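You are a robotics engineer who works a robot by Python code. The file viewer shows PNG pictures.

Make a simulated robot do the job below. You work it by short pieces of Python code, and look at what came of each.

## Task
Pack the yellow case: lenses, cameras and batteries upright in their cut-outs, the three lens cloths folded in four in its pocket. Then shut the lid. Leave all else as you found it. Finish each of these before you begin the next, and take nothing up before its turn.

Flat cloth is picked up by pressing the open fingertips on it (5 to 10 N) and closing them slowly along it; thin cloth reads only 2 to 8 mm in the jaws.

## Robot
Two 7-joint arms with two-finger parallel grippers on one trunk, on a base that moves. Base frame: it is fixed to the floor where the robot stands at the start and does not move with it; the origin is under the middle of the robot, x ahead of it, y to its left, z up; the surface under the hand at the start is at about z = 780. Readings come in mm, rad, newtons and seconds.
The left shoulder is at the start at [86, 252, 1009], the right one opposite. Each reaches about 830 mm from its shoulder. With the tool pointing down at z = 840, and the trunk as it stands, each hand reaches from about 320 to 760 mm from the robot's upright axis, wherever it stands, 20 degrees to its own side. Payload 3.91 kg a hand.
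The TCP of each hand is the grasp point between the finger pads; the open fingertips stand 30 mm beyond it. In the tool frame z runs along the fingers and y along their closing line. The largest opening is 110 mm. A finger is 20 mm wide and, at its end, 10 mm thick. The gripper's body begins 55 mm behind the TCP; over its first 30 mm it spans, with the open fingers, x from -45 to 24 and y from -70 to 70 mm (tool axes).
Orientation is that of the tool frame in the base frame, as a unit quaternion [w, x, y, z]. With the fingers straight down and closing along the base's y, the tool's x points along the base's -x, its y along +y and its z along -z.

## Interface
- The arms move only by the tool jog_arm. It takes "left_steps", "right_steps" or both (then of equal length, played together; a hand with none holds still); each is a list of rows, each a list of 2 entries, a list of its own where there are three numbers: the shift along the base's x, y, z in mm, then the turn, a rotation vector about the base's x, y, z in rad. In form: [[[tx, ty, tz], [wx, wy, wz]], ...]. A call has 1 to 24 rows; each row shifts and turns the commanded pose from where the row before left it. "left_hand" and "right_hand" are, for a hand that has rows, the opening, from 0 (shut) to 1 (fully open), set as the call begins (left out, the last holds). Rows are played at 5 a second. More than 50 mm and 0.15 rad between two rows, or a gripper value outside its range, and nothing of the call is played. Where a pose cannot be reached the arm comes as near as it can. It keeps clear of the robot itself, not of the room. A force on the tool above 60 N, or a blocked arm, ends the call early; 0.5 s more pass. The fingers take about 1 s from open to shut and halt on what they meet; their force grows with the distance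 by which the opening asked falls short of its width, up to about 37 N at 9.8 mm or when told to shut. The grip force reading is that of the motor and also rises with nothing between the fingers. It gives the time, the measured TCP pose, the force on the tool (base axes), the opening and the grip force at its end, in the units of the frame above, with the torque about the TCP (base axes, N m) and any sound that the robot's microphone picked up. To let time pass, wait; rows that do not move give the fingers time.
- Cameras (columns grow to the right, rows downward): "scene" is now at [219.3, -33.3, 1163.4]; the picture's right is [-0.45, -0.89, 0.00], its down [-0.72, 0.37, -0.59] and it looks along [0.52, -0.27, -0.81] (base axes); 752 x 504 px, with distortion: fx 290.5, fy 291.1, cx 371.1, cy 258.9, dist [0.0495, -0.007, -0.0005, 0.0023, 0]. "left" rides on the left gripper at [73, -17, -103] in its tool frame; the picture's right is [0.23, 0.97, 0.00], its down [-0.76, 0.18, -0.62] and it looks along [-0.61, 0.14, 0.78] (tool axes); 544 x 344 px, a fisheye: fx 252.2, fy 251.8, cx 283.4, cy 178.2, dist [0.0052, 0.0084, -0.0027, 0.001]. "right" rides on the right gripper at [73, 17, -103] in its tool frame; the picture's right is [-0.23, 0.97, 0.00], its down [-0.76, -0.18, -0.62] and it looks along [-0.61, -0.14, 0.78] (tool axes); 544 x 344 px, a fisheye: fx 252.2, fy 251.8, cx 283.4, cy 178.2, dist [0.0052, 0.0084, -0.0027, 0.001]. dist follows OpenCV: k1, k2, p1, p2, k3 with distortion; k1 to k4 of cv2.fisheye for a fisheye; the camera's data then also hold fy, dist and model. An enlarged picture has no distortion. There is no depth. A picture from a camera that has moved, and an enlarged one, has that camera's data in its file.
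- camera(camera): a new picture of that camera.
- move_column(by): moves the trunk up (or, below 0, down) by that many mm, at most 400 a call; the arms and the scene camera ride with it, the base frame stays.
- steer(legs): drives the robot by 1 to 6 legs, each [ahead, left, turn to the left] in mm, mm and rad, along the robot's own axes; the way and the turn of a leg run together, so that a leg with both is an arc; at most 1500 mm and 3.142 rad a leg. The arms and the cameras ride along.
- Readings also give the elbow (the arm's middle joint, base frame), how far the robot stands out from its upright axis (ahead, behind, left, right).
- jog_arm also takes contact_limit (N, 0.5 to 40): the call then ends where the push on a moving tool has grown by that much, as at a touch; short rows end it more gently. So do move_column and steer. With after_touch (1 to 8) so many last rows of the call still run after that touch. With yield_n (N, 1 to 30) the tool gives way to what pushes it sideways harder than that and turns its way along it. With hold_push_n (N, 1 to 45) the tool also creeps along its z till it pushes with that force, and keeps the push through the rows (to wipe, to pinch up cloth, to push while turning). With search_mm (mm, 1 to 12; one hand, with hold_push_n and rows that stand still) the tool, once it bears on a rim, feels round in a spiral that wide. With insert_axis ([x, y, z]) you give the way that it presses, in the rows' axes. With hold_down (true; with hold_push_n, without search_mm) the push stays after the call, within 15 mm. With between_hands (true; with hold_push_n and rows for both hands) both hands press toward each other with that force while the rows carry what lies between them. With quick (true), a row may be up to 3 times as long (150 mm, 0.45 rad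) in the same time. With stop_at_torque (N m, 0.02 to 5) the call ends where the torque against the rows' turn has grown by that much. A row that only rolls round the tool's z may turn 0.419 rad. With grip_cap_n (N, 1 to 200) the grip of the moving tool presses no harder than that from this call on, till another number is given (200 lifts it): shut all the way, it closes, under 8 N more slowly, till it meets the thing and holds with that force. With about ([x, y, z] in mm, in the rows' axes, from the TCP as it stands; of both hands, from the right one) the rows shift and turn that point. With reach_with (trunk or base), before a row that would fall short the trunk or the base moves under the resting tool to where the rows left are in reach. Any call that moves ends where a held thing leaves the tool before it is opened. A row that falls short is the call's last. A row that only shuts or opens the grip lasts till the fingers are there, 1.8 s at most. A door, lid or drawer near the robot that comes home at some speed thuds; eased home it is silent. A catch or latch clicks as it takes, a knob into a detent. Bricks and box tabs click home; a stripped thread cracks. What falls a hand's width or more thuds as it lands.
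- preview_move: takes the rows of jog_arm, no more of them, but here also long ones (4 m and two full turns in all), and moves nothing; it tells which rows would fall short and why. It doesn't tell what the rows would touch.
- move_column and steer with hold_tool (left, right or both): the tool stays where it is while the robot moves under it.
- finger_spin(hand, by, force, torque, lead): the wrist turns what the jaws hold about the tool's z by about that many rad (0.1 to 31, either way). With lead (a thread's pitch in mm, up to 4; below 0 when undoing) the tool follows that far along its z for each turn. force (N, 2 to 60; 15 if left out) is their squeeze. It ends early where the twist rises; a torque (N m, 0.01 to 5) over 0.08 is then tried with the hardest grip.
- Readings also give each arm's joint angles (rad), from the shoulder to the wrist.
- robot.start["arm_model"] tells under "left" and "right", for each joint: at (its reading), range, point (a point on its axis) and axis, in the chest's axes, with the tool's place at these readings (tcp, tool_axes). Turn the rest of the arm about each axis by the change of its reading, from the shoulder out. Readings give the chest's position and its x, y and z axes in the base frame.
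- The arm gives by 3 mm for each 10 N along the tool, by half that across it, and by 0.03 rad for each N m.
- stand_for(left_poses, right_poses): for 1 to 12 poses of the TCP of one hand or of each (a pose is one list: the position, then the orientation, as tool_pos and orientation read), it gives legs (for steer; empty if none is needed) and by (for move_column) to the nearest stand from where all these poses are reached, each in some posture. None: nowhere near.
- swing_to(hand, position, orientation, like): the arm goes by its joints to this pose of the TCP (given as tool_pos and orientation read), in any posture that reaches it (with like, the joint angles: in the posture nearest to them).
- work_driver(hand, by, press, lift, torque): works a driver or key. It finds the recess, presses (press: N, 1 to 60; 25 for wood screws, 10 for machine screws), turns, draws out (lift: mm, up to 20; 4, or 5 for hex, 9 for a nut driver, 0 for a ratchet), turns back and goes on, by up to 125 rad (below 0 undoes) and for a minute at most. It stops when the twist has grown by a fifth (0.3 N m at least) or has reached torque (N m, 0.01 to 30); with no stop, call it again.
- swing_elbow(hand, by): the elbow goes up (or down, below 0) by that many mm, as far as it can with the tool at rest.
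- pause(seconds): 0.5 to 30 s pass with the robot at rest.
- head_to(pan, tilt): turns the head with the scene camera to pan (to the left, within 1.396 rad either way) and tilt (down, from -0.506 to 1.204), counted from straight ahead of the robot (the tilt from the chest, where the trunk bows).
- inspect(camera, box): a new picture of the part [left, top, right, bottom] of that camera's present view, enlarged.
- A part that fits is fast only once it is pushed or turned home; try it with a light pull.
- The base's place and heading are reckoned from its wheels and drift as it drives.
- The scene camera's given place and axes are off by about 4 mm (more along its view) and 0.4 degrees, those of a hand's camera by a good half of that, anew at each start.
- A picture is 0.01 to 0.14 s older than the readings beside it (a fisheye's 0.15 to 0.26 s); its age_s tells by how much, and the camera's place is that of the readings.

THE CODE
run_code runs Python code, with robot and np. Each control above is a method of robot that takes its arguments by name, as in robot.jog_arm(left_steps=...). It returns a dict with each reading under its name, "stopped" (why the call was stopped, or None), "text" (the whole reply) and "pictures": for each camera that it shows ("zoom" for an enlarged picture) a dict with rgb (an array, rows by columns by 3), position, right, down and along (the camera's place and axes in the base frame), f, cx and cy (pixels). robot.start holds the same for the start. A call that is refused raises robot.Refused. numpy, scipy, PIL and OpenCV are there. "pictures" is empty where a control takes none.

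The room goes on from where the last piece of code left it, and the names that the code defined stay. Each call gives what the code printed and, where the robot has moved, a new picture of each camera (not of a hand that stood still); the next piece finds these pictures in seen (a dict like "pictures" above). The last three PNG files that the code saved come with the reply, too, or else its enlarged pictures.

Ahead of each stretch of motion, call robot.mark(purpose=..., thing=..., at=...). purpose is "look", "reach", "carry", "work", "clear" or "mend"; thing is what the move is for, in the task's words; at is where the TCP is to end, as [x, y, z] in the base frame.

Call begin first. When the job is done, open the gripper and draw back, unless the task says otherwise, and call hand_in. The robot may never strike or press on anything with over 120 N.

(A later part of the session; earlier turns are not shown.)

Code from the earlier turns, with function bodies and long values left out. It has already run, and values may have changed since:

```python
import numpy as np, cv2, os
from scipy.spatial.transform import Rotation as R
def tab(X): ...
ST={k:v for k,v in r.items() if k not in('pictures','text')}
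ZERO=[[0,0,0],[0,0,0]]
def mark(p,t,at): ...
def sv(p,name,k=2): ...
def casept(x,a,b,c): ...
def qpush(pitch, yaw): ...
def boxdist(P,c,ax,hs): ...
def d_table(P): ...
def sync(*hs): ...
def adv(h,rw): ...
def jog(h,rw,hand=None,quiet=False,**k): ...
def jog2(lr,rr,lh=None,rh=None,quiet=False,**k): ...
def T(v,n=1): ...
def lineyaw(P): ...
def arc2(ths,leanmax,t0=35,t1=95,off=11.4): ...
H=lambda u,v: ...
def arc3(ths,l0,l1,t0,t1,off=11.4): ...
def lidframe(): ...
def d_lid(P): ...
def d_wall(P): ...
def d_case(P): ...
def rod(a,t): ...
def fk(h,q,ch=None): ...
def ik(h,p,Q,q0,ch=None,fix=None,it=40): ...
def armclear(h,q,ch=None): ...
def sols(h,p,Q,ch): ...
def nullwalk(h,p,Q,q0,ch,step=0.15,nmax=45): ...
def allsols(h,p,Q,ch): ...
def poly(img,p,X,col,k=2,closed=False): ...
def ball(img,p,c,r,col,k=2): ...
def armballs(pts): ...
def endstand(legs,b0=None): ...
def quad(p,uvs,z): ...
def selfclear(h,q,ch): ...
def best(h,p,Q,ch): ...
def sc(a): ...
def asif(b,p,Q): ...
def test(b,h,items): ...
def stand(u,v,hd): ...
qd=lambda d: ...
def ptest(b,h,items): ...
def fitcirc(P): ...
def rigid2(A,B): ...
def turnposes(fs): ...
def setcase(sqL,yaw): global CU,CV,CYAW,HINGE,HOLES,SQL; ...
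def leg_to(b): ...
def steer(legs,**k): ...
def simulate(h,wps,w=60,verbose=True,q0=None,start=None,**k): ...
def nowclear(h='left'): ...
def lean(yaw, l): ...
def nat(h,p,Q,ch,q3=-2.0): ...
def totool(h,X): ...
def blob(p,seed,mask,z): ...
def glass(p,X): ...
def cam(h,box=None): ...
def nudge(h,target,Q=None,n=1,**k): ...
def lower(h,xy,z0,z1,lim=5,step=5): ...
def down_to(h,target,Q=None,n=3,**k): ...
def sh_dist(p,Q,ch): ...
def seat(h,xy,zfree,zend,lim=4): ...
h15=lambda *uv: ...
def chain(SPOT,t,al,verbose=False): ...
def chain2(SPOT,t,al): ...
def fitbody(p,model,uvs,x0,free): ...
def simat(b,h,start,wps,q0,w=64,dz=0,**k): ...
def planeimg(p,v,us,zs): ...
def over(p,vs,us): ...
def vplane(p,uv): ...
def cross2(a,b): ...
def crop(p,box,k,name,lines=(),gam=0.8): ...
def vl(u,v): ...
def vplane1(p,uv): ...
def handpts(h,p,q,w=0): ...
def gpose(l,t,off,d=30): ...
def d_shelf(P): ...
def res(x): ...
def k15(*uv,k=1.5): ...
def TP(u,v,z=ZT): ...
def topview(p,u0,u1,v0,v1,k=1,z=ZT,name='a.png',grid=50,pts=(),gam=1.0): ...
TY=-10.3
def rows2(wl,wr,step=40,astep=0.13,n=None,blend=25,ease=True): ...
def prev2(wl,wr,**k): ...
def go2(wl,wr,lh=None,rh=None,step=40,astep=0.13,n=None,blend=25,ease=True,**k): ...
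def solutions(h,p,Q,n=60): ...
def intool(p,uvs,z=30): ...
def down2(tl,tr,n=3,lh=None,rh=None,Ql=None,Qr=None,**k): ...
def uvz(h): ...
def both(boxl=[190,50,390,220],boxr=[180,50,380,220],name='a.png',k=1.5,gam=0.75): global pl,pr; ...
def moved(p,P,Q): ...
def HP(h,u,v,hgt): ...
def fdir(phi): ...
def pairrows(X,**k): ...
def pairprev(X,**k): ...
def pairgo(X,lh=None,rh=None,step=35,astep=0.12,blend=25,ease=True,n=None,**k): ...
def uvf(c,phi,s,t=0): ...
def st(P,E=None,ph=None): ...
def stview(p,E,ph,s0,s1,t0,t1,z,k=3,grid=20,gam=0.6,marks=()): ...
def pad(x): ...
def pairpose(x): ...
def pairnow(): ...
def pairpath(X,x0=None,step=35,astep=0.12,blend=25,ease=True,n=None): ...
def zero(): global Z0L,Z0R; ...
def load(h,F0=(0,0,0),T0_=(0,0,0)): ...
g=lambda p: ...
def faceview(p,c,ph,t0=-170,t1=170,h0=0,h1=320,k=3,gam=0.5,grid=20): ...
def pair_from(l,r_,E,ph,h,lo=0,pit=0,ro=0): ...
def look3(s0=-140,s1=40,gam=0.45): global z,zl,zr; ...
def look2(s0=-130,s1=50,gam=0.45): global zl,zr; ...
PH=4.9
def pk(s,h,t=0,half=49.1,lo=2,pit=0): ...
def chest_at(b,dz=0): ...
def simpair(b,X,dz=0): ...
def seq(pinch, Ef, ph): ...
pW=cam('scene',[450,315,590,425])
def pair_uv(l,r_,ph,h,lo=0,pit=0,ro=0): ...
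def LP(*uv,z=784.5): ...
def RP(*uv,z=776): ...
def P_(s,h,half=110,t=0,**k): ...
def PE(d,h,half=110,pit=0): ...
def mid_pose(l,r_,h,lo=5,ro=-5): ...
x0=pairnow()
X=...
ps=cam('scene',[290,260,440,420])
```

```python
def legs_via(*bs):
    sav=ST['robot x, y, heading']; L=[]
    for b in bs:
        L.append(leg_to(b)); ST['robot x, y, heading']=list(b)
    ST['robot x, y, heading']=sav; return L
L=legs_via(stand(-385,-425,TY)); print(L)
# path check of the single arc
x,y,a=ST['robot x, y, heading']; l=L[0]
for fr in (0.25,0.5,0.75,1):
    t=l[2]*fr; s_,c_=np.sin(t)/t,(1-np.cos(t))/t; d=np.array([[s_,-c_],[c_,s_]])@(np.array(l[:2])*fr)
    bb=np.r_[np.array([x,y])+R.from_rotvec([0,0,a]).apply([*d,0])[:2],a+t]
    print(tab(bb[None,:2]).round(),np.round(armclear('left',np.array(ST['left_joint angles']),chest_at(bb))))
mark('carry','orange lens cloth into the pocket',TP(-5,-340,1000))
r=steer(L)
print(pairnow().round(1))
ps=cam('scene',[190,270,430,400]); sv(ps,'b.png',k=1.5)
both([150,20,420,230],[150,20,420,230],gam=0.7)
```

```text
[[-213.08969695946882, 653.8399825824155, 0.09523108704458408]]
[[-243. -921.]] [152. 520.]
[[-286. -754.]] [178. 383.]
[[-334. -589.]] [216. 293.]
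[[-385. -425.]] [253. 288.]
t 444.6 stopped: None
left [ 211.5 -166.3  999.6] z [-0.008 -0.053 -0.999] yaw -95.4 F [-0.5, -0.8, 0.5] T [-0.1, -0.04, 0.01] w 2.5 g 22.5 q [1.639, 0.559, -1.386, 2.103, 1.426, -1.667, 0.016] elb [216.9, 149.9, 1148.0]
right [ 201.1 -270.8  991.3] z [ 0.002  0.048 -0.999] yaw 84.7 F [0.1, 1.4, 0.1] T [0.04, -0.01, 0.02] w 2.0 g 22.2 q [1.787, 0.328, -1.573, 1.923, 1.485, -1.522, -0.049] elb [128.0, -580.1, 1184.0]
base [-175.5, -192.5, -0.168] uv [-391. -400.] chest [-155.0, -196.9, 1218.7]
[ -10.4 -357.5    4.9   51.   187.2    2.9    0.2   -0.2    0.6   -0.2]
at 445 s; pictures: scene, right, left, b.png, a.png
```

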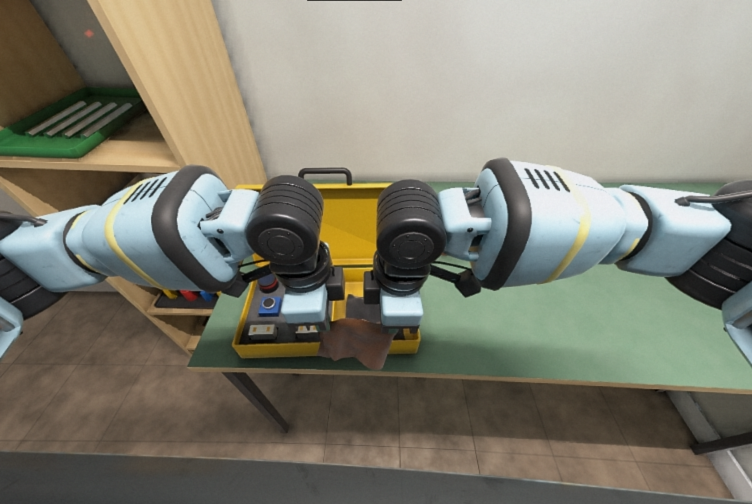

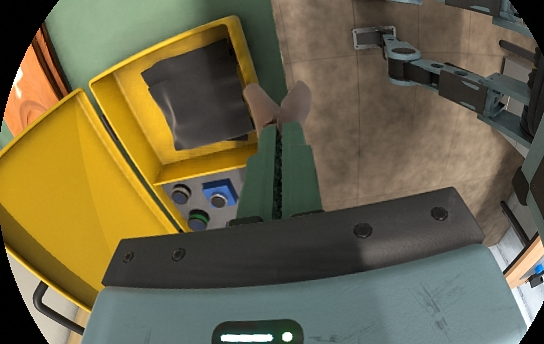

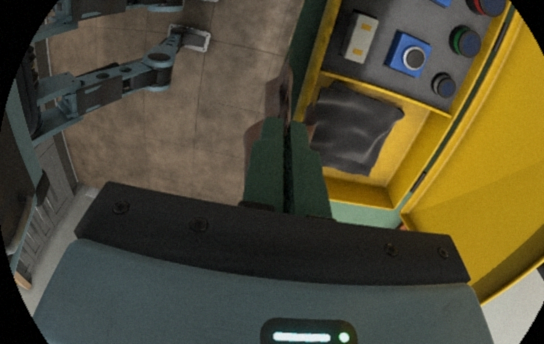

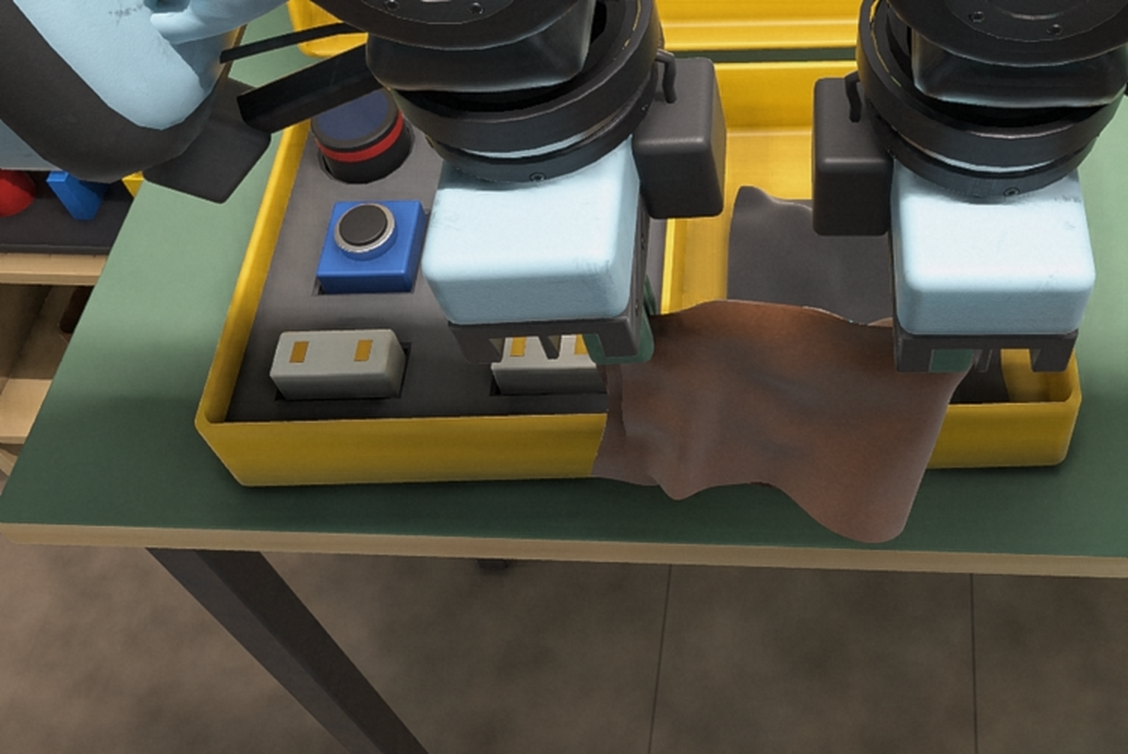

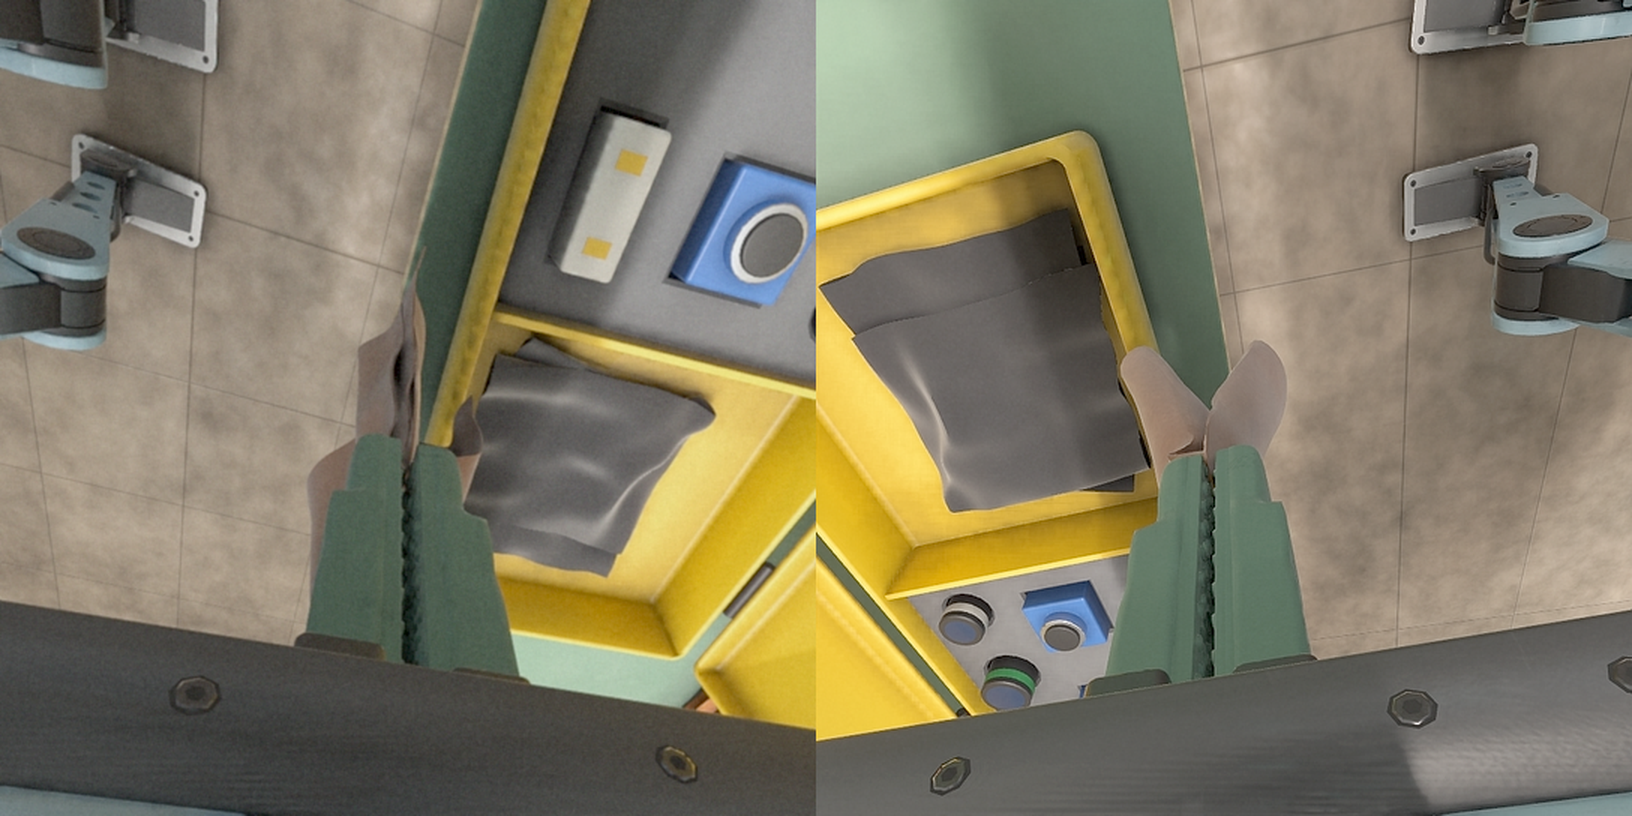

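```python
df=LP((494,320),z=782.5+52)[0]; rb=LP((674,655),z=782.5+57)[0]
db=RP((890,597),z=774+52)[0]; rf=RP((1063,155),z=774+57)[0]
print(df,db,rb,rf)
print('front wall by left',LP((447,440),(548,140),z=839.5),'by right',RP((1085,230),(1130,360),z=831))
print('back wall by left',LP((720,590),(800,470),z=839.5), 'divider by left',LP((650,357),(800,395),z=834.5),'right wall by right',RP((850,222),(950,190),z=831))
```

```text
[  22.5 -299.8] [ 212.1 -276.3] [ 219.5 -455.6] [  38.5 -472.6]
front wall by left [[  22.5 -357. ]
 [  14.6 -236.5]] by right [[  37.6 -448.8]
 [  32.5 -397.3]]
back wall by left [[ 210.4 -397.5]
 [ 195.4 -316.8]] divider by left [[  94.9 -292.6]
 [ 170.8 -286.1]] right wall by right [[ 125.  -464.2]
 [  83.1 -468.5]]
at 445 s; pictures: none, as the robot has not moved
```

```python
PF=[30.5,-386]; sync()
def pk(s,h,t=0,half=50.6,lo=2.5,pit=0): return [*uvf(PF,PH,s,t),PH,half,h,lo,pit]
X=[pk(-46,150),pk(-42,120),pk(20,102),pk(55,68),pk(88,42)]
pairprev(X+[pk(150,22,pit=-10)])
mark('carry','orange lens cloth into the pocket',pairpose(X[-1])[0][0])
r=pairgo(X,step=24,blend=18)
ps=cam('scene',[300,260,440,380]); sv(ps,'b.png',k=1.2)
both([100,20,420,240],[130,20,450,240],gam=0.65)
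```

```text
10 rows: every row is in reach
t 447.6 stopped: None
left [ 333.7 -210.2  854.9] z [-0.001 -0.044 -0.999] yaw -95.3 F [-0.5, 0.1, 1.0] T [-0.07, -0.06, 0.01] w 2.5 g 22.7 q [1.497, 0.335, -1.52, 1.424, 1.239, -1.403, -0.4] elb [215.8, 79.0, 1092.8]
right [ 324.7 -313.7  845.9] z [ 0.003  0.041 -0.999] yaw 84.9 F [-0.1, 0.2, -0.1] T [0.06, -0.01, 0.03] w 2.0 g 21.5 q [1.583, 0.227, -1.67, 1.297, 1.354, -1.302, -0.541] elb [126.1, -546.0, 1112.9]
  > left joints allow a turn about the tool's z of: [2.618, -4.189]
  > right joints allow a turn about the tool's z of: [3.665, -2.443]
pair [ 118.4 -378.1    5.    50.7   42.2    2.4   -0.1    0.5   -0.6   -0.1]
at 448 s; pictures: scene, right, left, b.png, a.png
```

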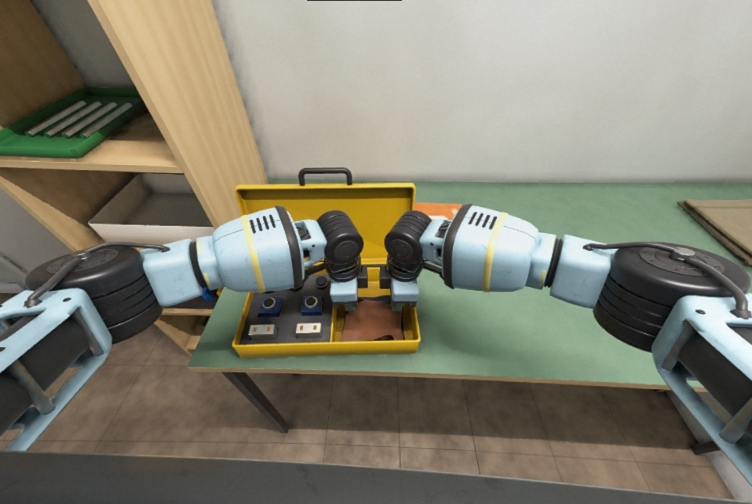

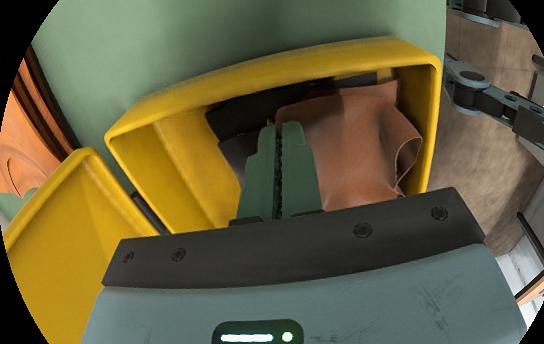

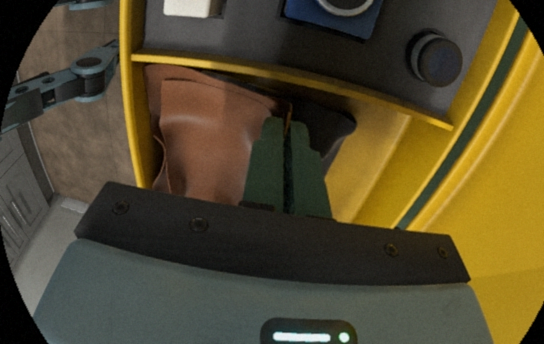

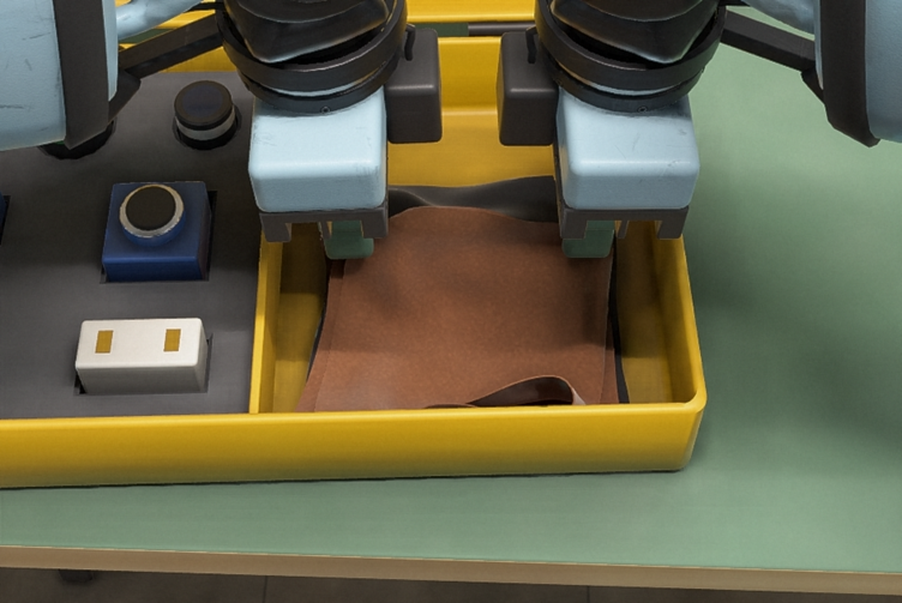

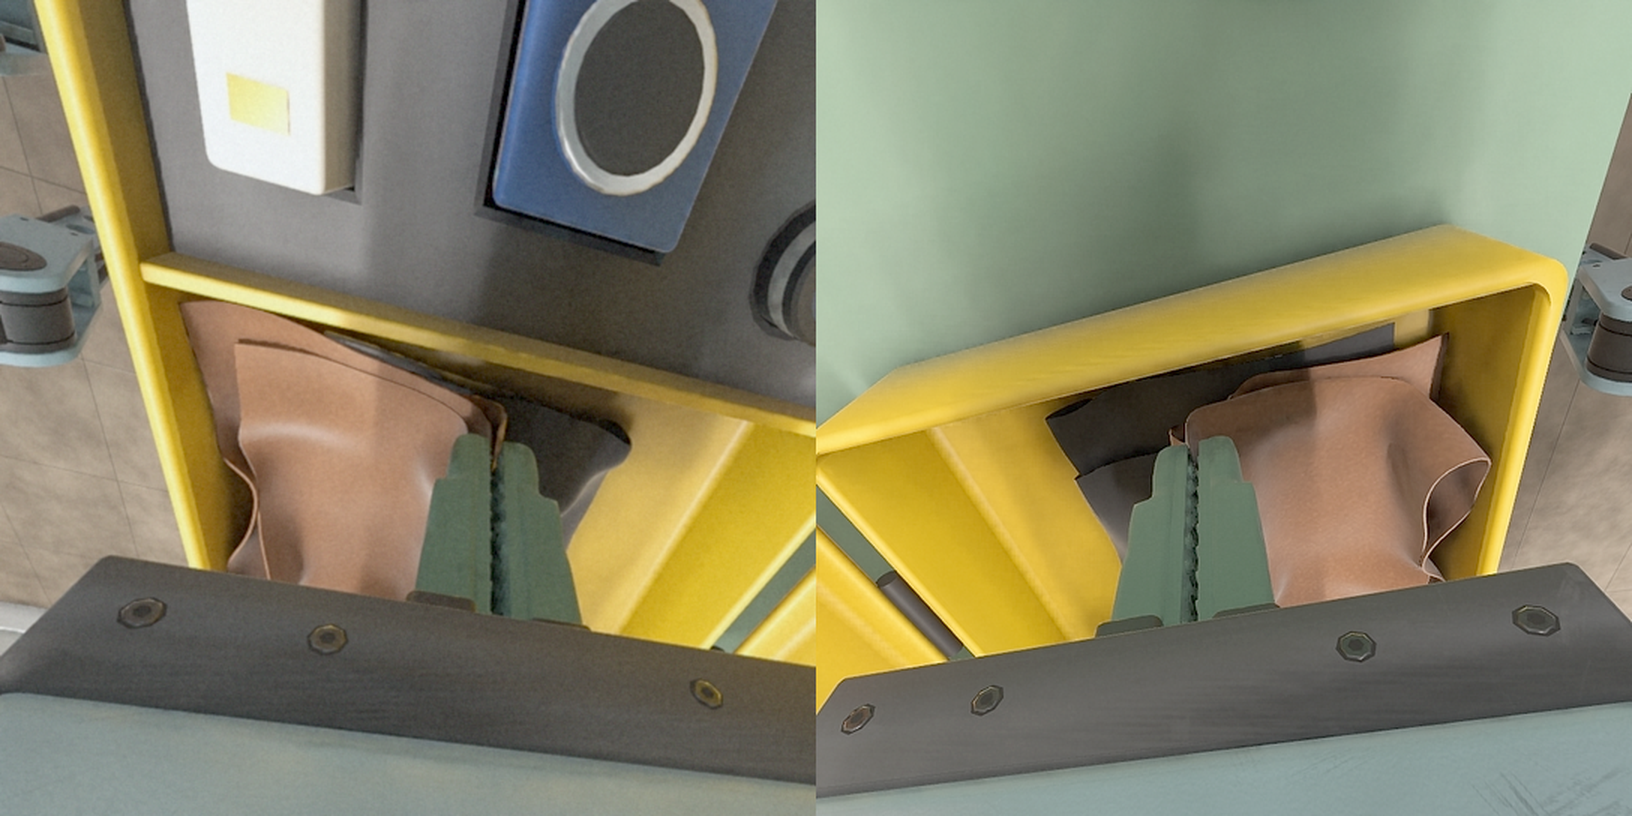

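```python
X=[pk(110,31),pk(124,21)]
mark('carry','orange lens cloth into the pocket',pairpose(X[-1])[0][0])
r=pairgo(X,step=14,blend=10,contact_limit=4)
ps=cam('scene',[300,260,440,380]); sv(ps,'b.png',k=1.2)
both([100,20,420,240],[130,20,450,240],gam=0.65)
```

```text
t 449.8 stopped: None
left [ 369.2 -213.9  834. ] z [-0.001 -0.044 -0.999] yaw -95.3 F [-0.3, -0.2, 0.7] T [-0.04, -0.01, 0.01] w 2.5 g 22.6 q [1.482, 0.258, -1.51, 1.203, 1.246, -1.356, -0.539] elb [215.0, 54.0, 1087.2]
right [ 360.5 -317.3  825.8] z [ 0.005  0.039 -0.999] yaw 84.9 F [-0.5, 0.7, 0.4] T [-0.02, -0.04, 0.02] w 2.0 g 21.6 q [1.55, 0.129, -1.651, 1.04, 1.37, -1.274, -0.7] elb [131.0, -512.9, 1103.0]
  > left joints allow a turn about the tool's z of: [2.443, -3.665]
  > right joints allow a turn about the tool's z of: [3.665, -2.269]
pair [ 154.1 -375.4    5.    50.6   21.7    2.4   -0.1   -0.3   -0.9   -0.1]
at 450 s; pictures: scene, right, left, b.png, a.png
```

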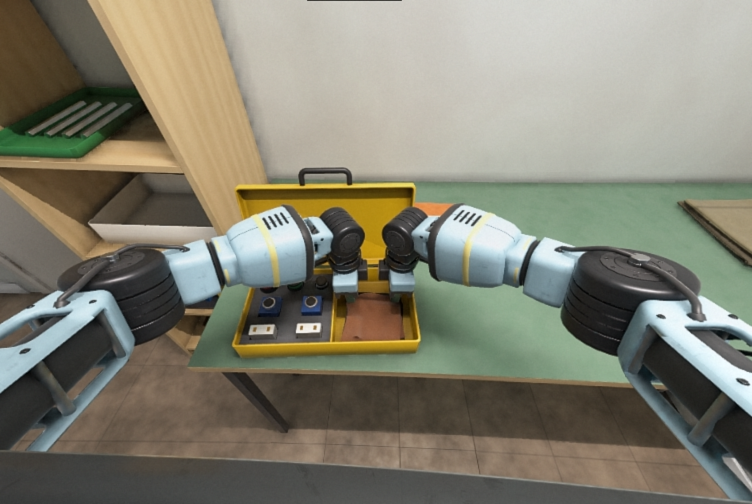

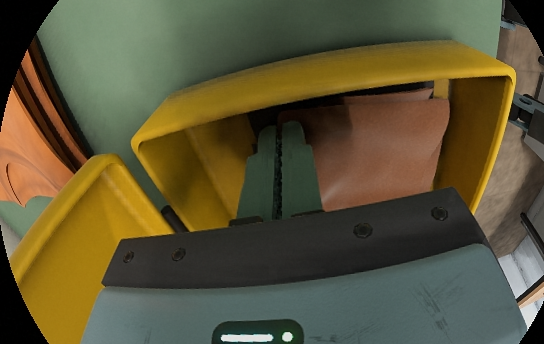

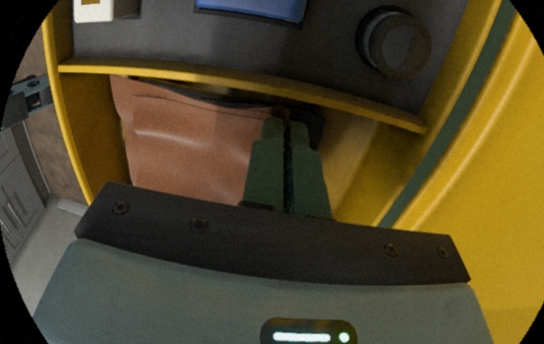

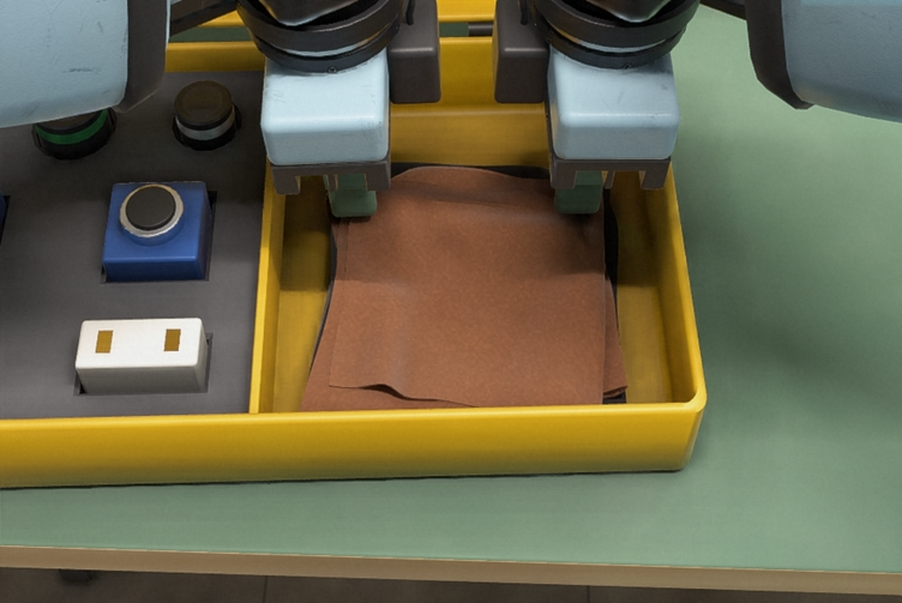

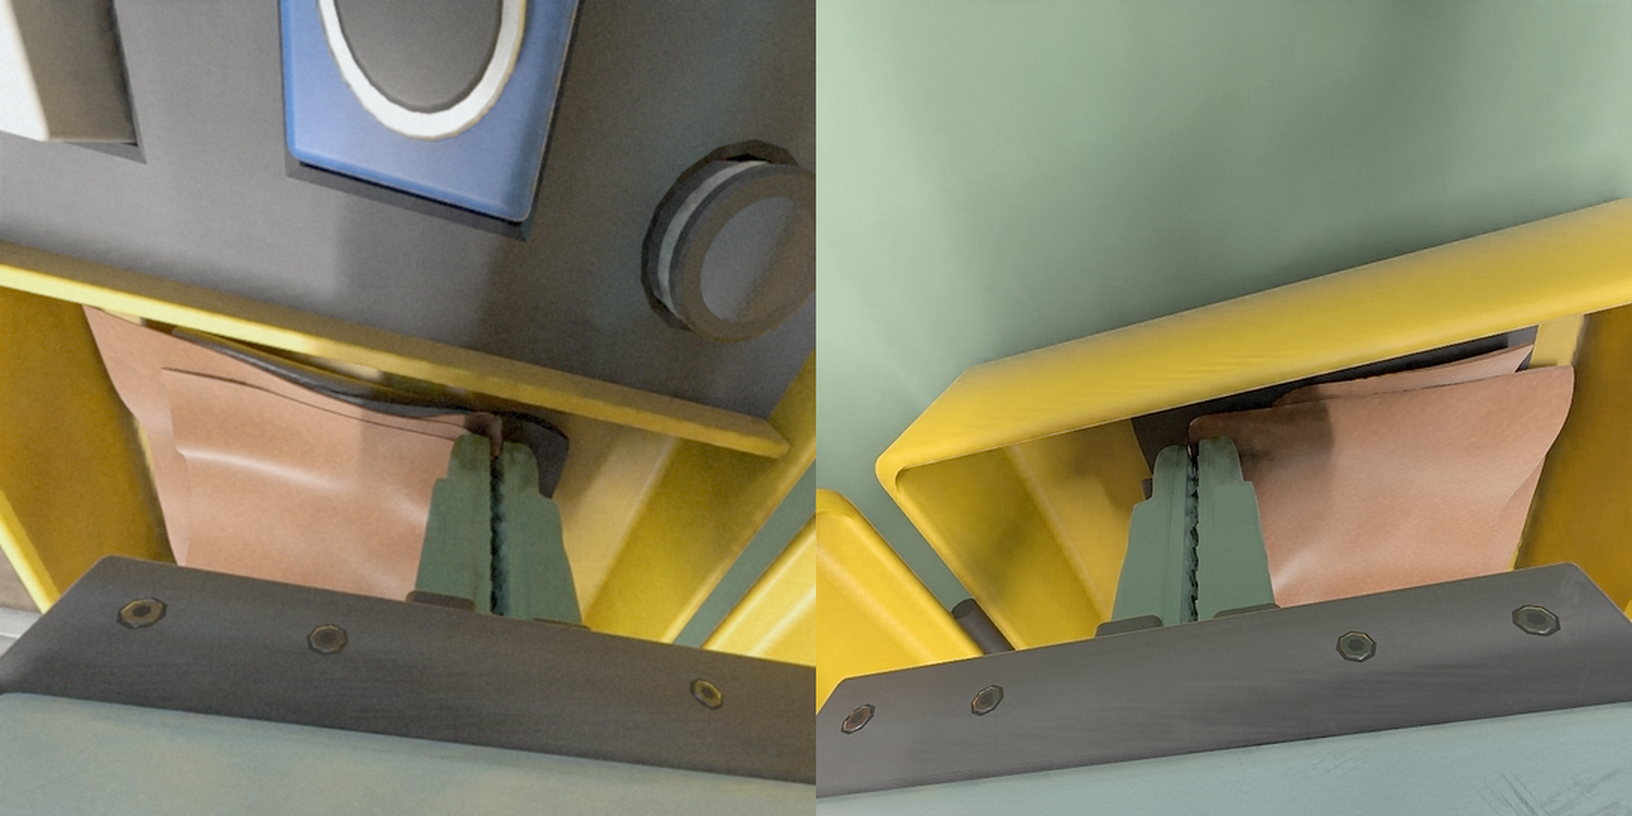

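```python
X=[pk(129,22),pk(138,24,pit=-5),pk(151,25,pit=-11)]
mark('work','orange lens cloth: lay its fold flat',pairpose(X[-1])[0][0])
r=pairgo(X,lh=22/110,rh=22/110,n=7,blend=6,contact_limit=8)
both([100,20,420,240],[130,20,450,240],gam=0.65)
```

```text
t 451.7 stopped: None
left [ 390.6 -215.4  837. ] z [ 0.187 -0.061 -0.98 ] yaw -95.3 F [-0.4, 0.7, 0.4] T [-0.09, -0.04, -0.01] w 22.5 g 0.1 q [1.489, 0.286, -1.543, 1.278, 1.075, -1.262, -0.447] elb [215.0, 63.1, 1089.0]
right [ 381.7 -319.6  828.5] z [ 0.19   0.025 -0.981] yaw 84.4 F [-0.3, 0.1, 0.0] T [-0.02, -0.03, 0.01] w 22.0 g 0.0 q [1.573, 0.162, -1.707, 1.126, 1.23, -1.136, -0.579] elb [130.2, -523.8, 1109.3]
  > left joints allow a turn about the tool's z of: [2.618, -4.189]
  > right joints allow a turn about the tool's z of: [4.189, -2.443]
pair [ 181.  -372.9    5.    51.    25.1    2.5  -10.9    0.    -0.6   -0. ]
at 452 s; pictures: scene, right, left, a.png
```

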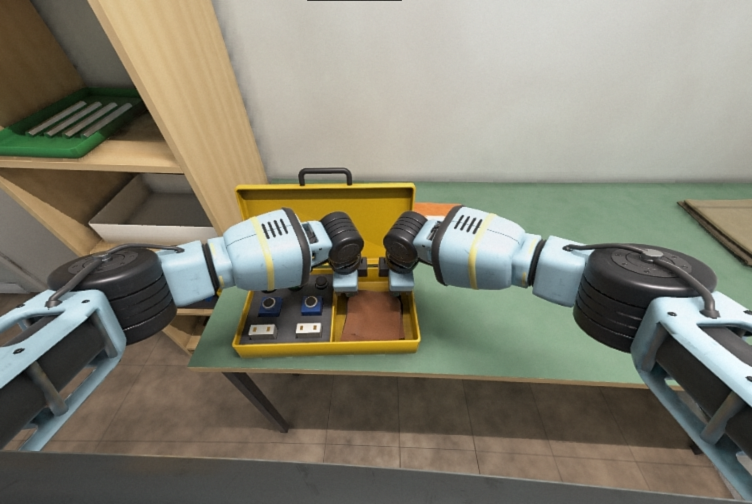

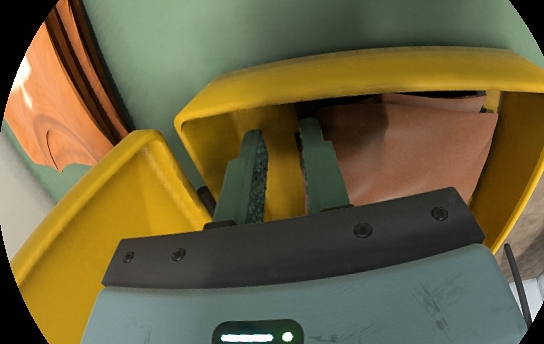

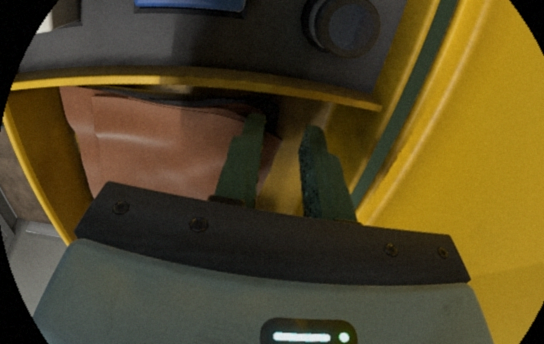

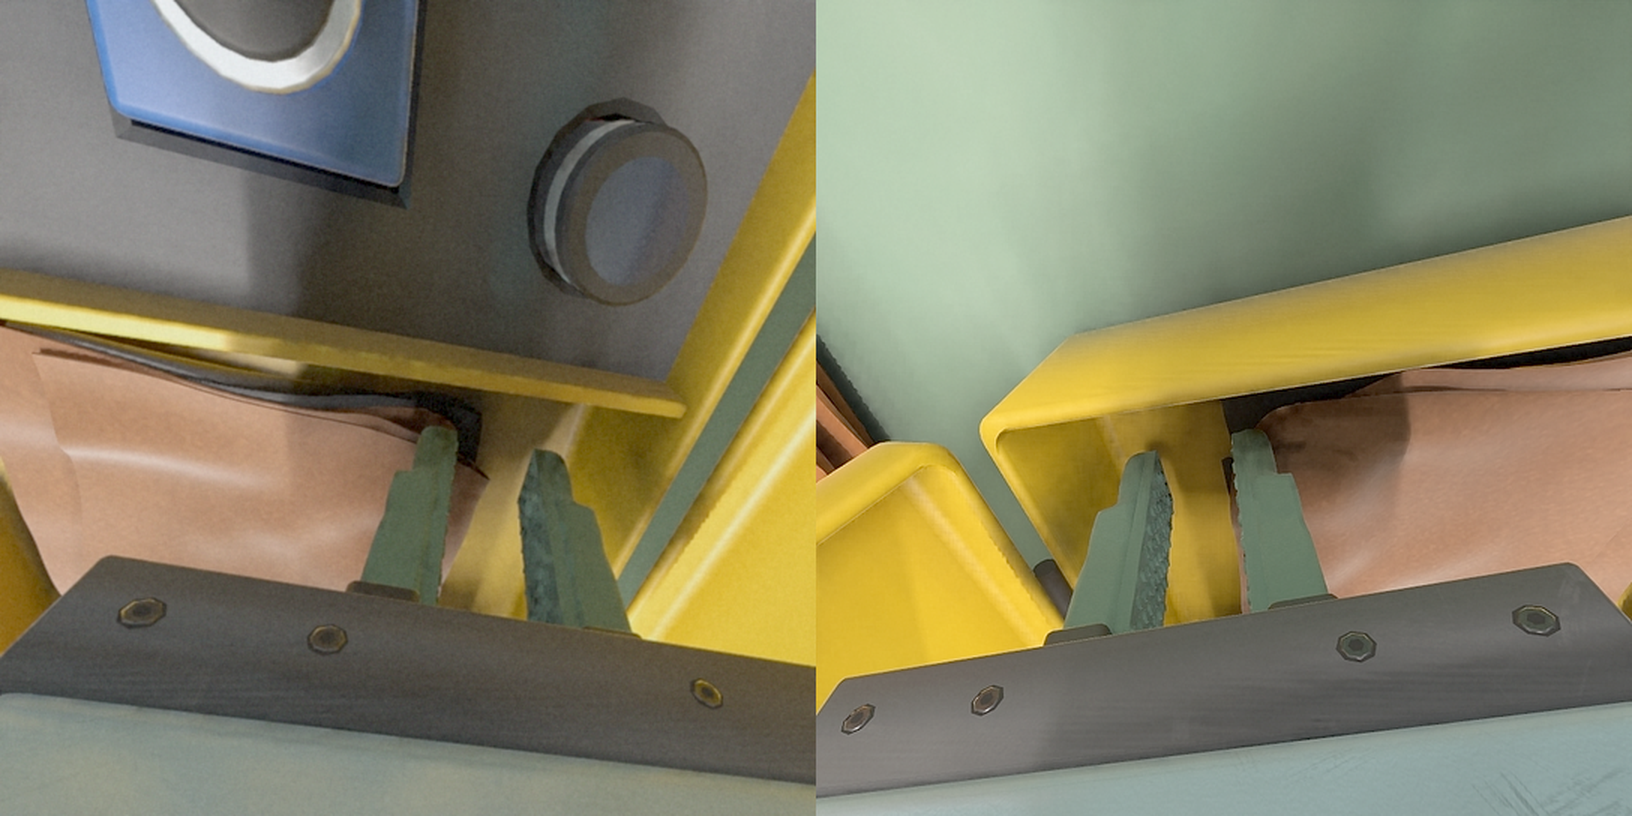

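```python
a=(255*np.clip((pW['rgb']/255.-0.15)/0.55,0,1)).astype(np.uint8); sv(a,'a.png',k=1.8)
def seq2(pinch,Ef,ph,ph2):
    P=lambda s,h,half=110:[*uvf(Ef,ph,s),ph,half,h]
    c=uvf(Ef,ph,90)
    return [pinch,pinch[:4]+[235],P(0,235),P(210,86),P(70,5),[*c,ph2,50,5],[*c,ph2,50,187]]
b=stand(-235,-1010,TY-42)
print('left pair'); simpair(b,seq2([170,-1338,-90,64,5],[150,-1130],-88,2))
print('near pair'); simpair(b,seq2([125,-1400,0,78,5],[60,-1260],2,-88))
```

```text
left pair
   [  170 -1338   -90    64     5] ok sw 595 q6 -1.30 q7 -1.56 vmin -1384 | ok sw 537 q6 -1.34 q7 0.49 vmin -1522
   [  170 -1338   -90    64   235] ok sw 559 q6 -1.66 q7 -1.44 vmin -1384 | ok sw 493 q6 -1.70 q7 0.59 vmin -1553
   [  150. -1130.   -88.   110.   235.] ok sw 406 q6 -1.68 q7 -1.32 vmin -1173 | ok sw 424 q6 -1.72 q7 1.17 vmin -1477
   [  157. -1340.   -88.   110.    86.] ok sw 587 q6 -1.43 q7 -1.56 vmin -1382 | ok sw 457 q6 -1.46 q7 0.61 vmin -1573
   [  152. -1200.   -88.   110.     5.] ok sw 502 q6 -1.29 q7 -1.40 vmin -1243 | ok sw 468 q6 -1.41 q7 0.90 vmin -1500
   [  153. -1220.     2.    50.     5.] ok sw 424 q6 -1.46 q7 0.47 vmin -1216 | ok sw 572 q6 -1.23 q7 -1.06 vmin -1464
   [  153. -1220.     2.    50.   187.] ok sw 372 q6 -1.77 q7 0.58 vmin -1216 | ok sw 531 q6 -1.48 q7 -0.97 vmin -1498
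near pair
   [  125 -1400     0    78     5] ok sw 540 q6 -1.46 q7 0.33 vmin -1368 | ok sw 598 q6 -1.22 q7 -1.52 vmin -1547
   [  125 -1400     0    78   235] ok sw 500 q6 -1.85 q7 0.46 vmin -1368 | ok sw 559 q6 -1.57 q7 -1.41 vmin -1568
   [   60. -1260.     2.   110.   235.] ok sw 315 q6 -1.95 q7 0.96 vmin -1197 | ok sw 461 q6 -1.56 q7 -1.02 vmin -1584
   [  270. -1253.     2.   110.    86.] ok sw 439 q6 -1.60 q7 0.15 vmin -1189 | NO sw 642 q6 -1.36 q7 -1.74 vmin -1443
   [  130. -1258.     2.   110.     5.] ok sw 397 q6 -1.56 q7 0.50 vmin -1194 | ok sw 568 q6 -1.23 q7 -1.23 vmin -1514
   [  150. -1257.   -88.    50.     5.] ok sw 512 q6 -1.36 q7 -1.28 vmin -1302 | ok sw 521 q6 -1.35 q7 0.66 vmin -1497
   [  150. -1257.   -88.    50.   187.] ok sw 470 q6 -1.66 q7 -1.19 vmin -1302 | ok sw 476 q6 -1.63 q7 0.76 vmin -1525
at 452 s; pictures: a.png
```

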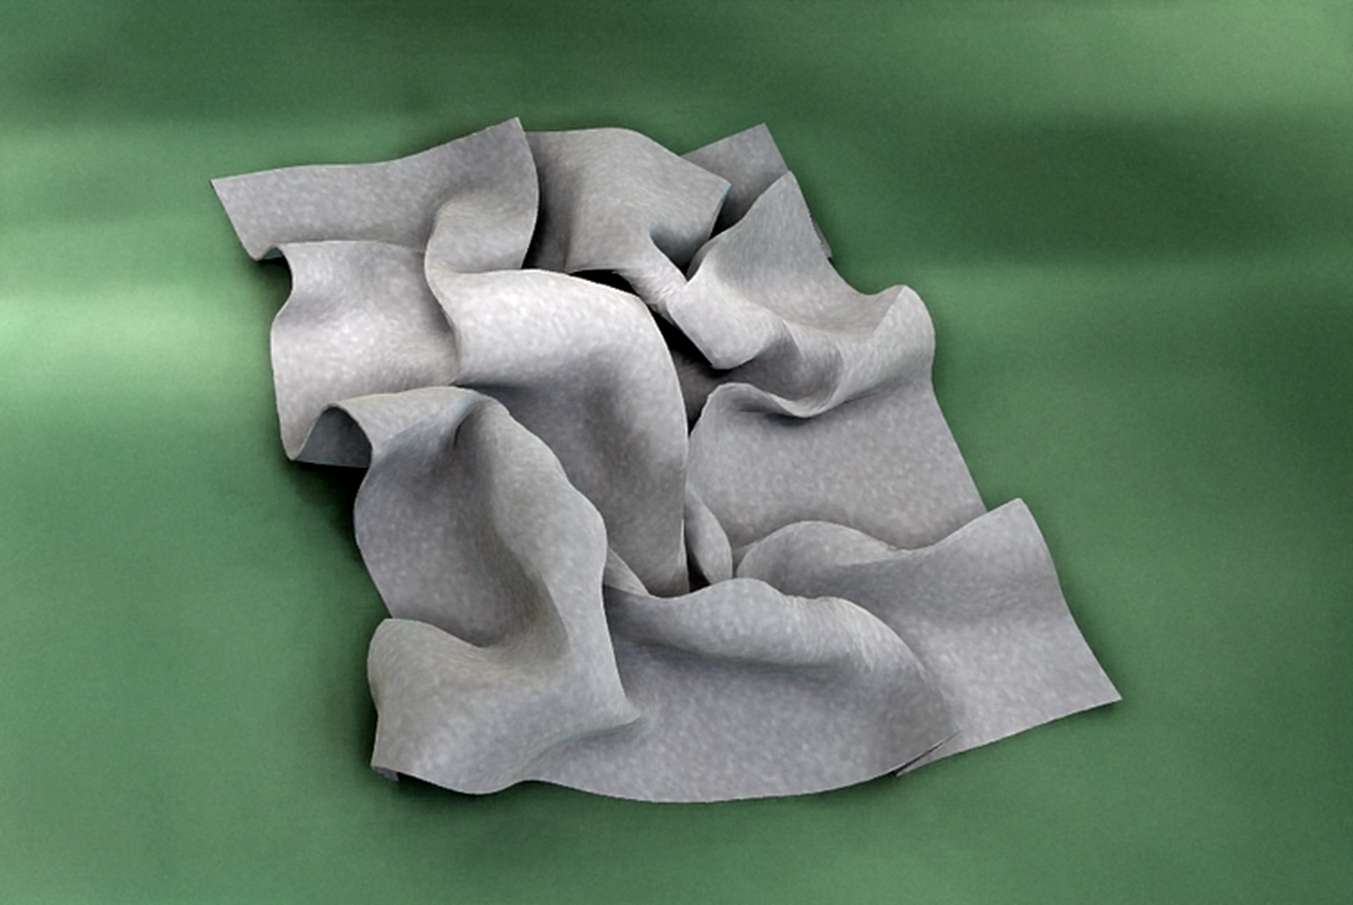

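```python
x3=pk(30,190,half=85,lo=0); x3[2]=-5
X=[pk(140,75,pit=-9),pk(90,150,half=66,lo=0,pit=0),x3]
pairprev(X)
mark('clear','orange lens cloth',pairpose(X[-1])[0][0])
r=pairgo(X,step=40,blend=25)
ps=cam('scene',[310,255,440,365]); sv(ps,'b.png',k=1.5)
pr=cam('right',[170,20,360,200]); sv(pr,'a.png',k=1.5)
```

```text
8 rows: every row is in reach
t 453.6 stopped: None
left [ 293.8 -173.9 1003.6] z [-0.    -0.003 -1.   ] yaw -105.3 F [-0.2, 0.5, 0.9] T [-0.07, -0.03, 0.0] w 22.5 g 0.0 q [1.693, 0.485, -1.4, 1.785, 1.431, -1.684, -0.393] elb [225.9, 126.0, 1161.9]
right [ 248.9 -339.4  994.8] z [-0.003  0.    -1.   ] yaw 74.7 F [-0.4, -0.3, -0.1] T [0.04, -0.05, 0.01] w 22.0 g 0.1 q [1.819, 0.447, -1.587, 1.815, 1.511, -1.545, -0.101] elb [111.0, -614.9, 1195.0]
  > left joints allow a turn about the tool's z of: [2.618, -3.491]
  > right joints allow a turn about the tool's z of: [3.142, -2.793]
pair [  60.4 -383.3   -5.    85.7  191.     0.1    0.1    0.3   -0.2   -0.1]
at 454 s; pictures: scene, right, left, b.png, a.png
```

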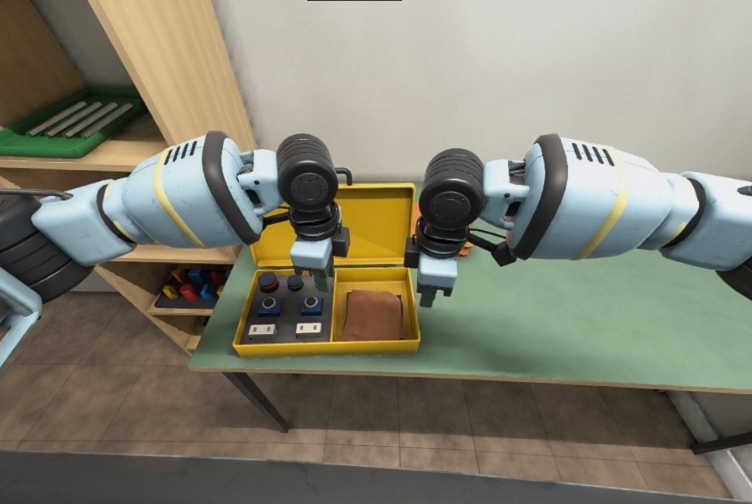

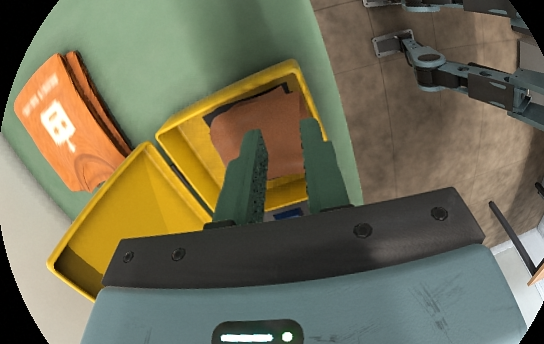

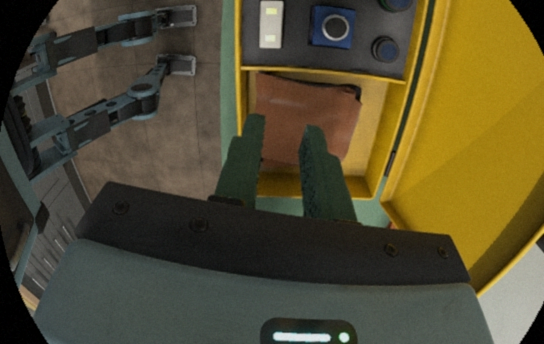

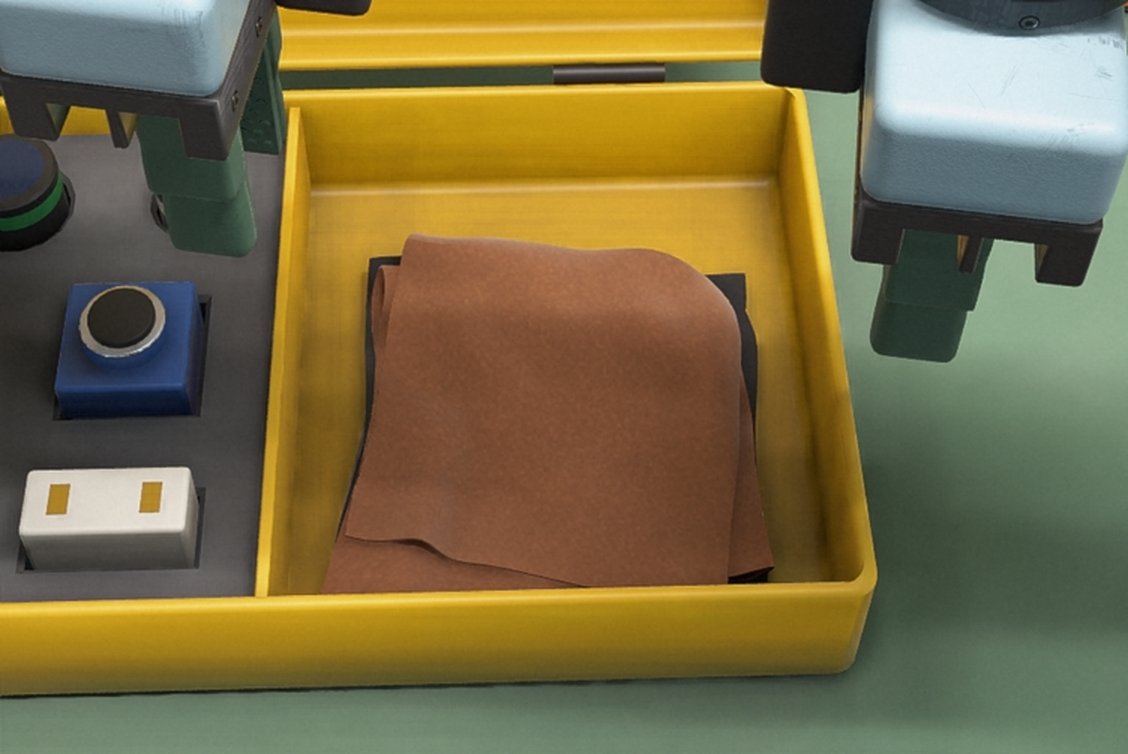

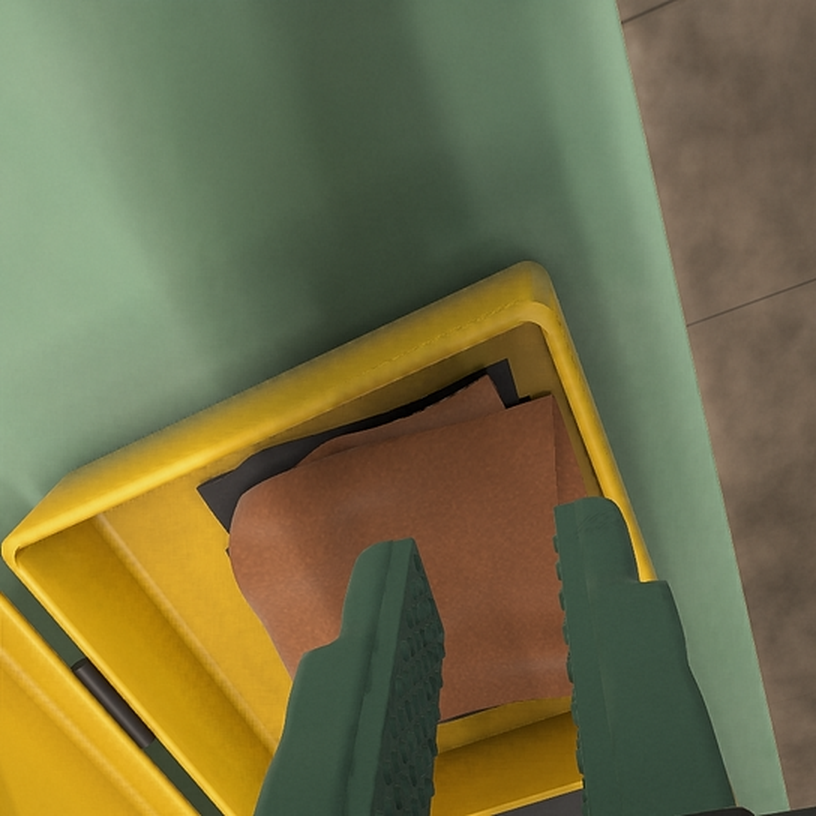

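```python
def arccheck(L,n=8):
    b=np.array(ST['robot x, y, heading'],float)
    for l in L:
        for fr in np.linspace(0,1,n+1)[1:]:
            t=l[2]*fr+1e-9; s_,c_=np.sin(t)/t,(1-np.cos(t))/t; d=np.array([[s_,-c_],[c_,s_]])@(np.array(l[:2])*fr)
            bb=np.r_[b[:2]+R.from_rotvec([0,0,b[2]]).apply([*d,0])[:2],b[2]+t]; ch=chest_at(bb)
            C,rr=armballs(fk('right',np.array(ST['right_joint angles']),ch)[2])
            tl=fk('left',np.array(ST['left_joint angles']),ch)
            Hp=handpts('left',tl[0],R.from_matrix(tl[1]),25)
            print(tab(bb[None,:2]).round(),round(np.degrees(bb[2])-TY),'left arm lid/shelf',np.round(armclear('left',np.array(ST['left_joint angles']),ch)),'hand lid',round(d_lid(Hp).min()),'right vmin',round((tab(C)[:,1]-rr).min()))
        b=bb
L=legs_via(stand(-235,-1010,TY-42)); print(L); arccheck(L)
```

```text
[[369.44231659727023, -528.0347235074433, -0.7448071987930343]]
[[-347. -467.]] -5 left arm lid/shelf [161. 236.] hand lid 107 right vmin -934
[[-309. -539.]] -10 left arm lid/shelf [137. 249.] hand lid 87 right vmin -1033
[[-279. -613.]] -15 left arm lid/shelf [102. 317.] hand lid 122 right vmin -1132
[[-255. -690.]] -21 left arm lid/shelf [ 87. 416.] hand lid 212 right vmin -1230
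[[-239. -769.]] -26 left arm lid/shelf [107. 531.] hand lid 324 right vmin -1325
[[-230. -849.]] -31 left arm lid/shelf [198. 654.] hand lid 445 right vmin -1418
[[-229. -930.]] -37 left arm lid/shelf [313. 773.] hand lid 568 right vmin -1506
[[ -235. -1010.]] -42 left arm lid/shelf [430. 877.] hand lid 692 right vmin -1590
at 454 s; pictures: none, as the robot has not moved
```

```python
L=legs_via(stand(-235,-985,TY-42))
mark('reach','white lens cloth',TP(160,-1215,1003))
r=steer(L)
print(pairnow().round(1))
```

```text
t 458.8 stopped: None
left [  242.  -1096.   1002.6] z [-0.002 -0.001 -1.   ] yaw -146.9 F [0.2, 0.3, 0.8] T [-0.04, 0.03, 0.0] w 22.5 g 0.0 q [1.691, 0.483, -1.4, 1.784, 1.431, -1.684, -0.391] elb [391.0, -826.9, 1161.0]
right [   99.1 -1189.3   993.9] z [ 0.  0. -1.] yaw 33.1 F [-0.1, 0.1, 0.1] T [-0.01, -0.02, 0.01] w 22.0 g 0.2 q [1.819, 0.447, -1.587, 1.815, 1.51, -1.545, -0.101] elb [-186.9, -1303.0, 1194.0]
base [-119.2, -801.8, -0.889] uv [-226. -989.] chest [-108.0, -814.2, 1219.2]
[  119.7 -1273.    -46.6    85.3   190.      0.1     0.      0.2    -0.1    -0.1]
at 459 s; pictures: scene, right, left
```

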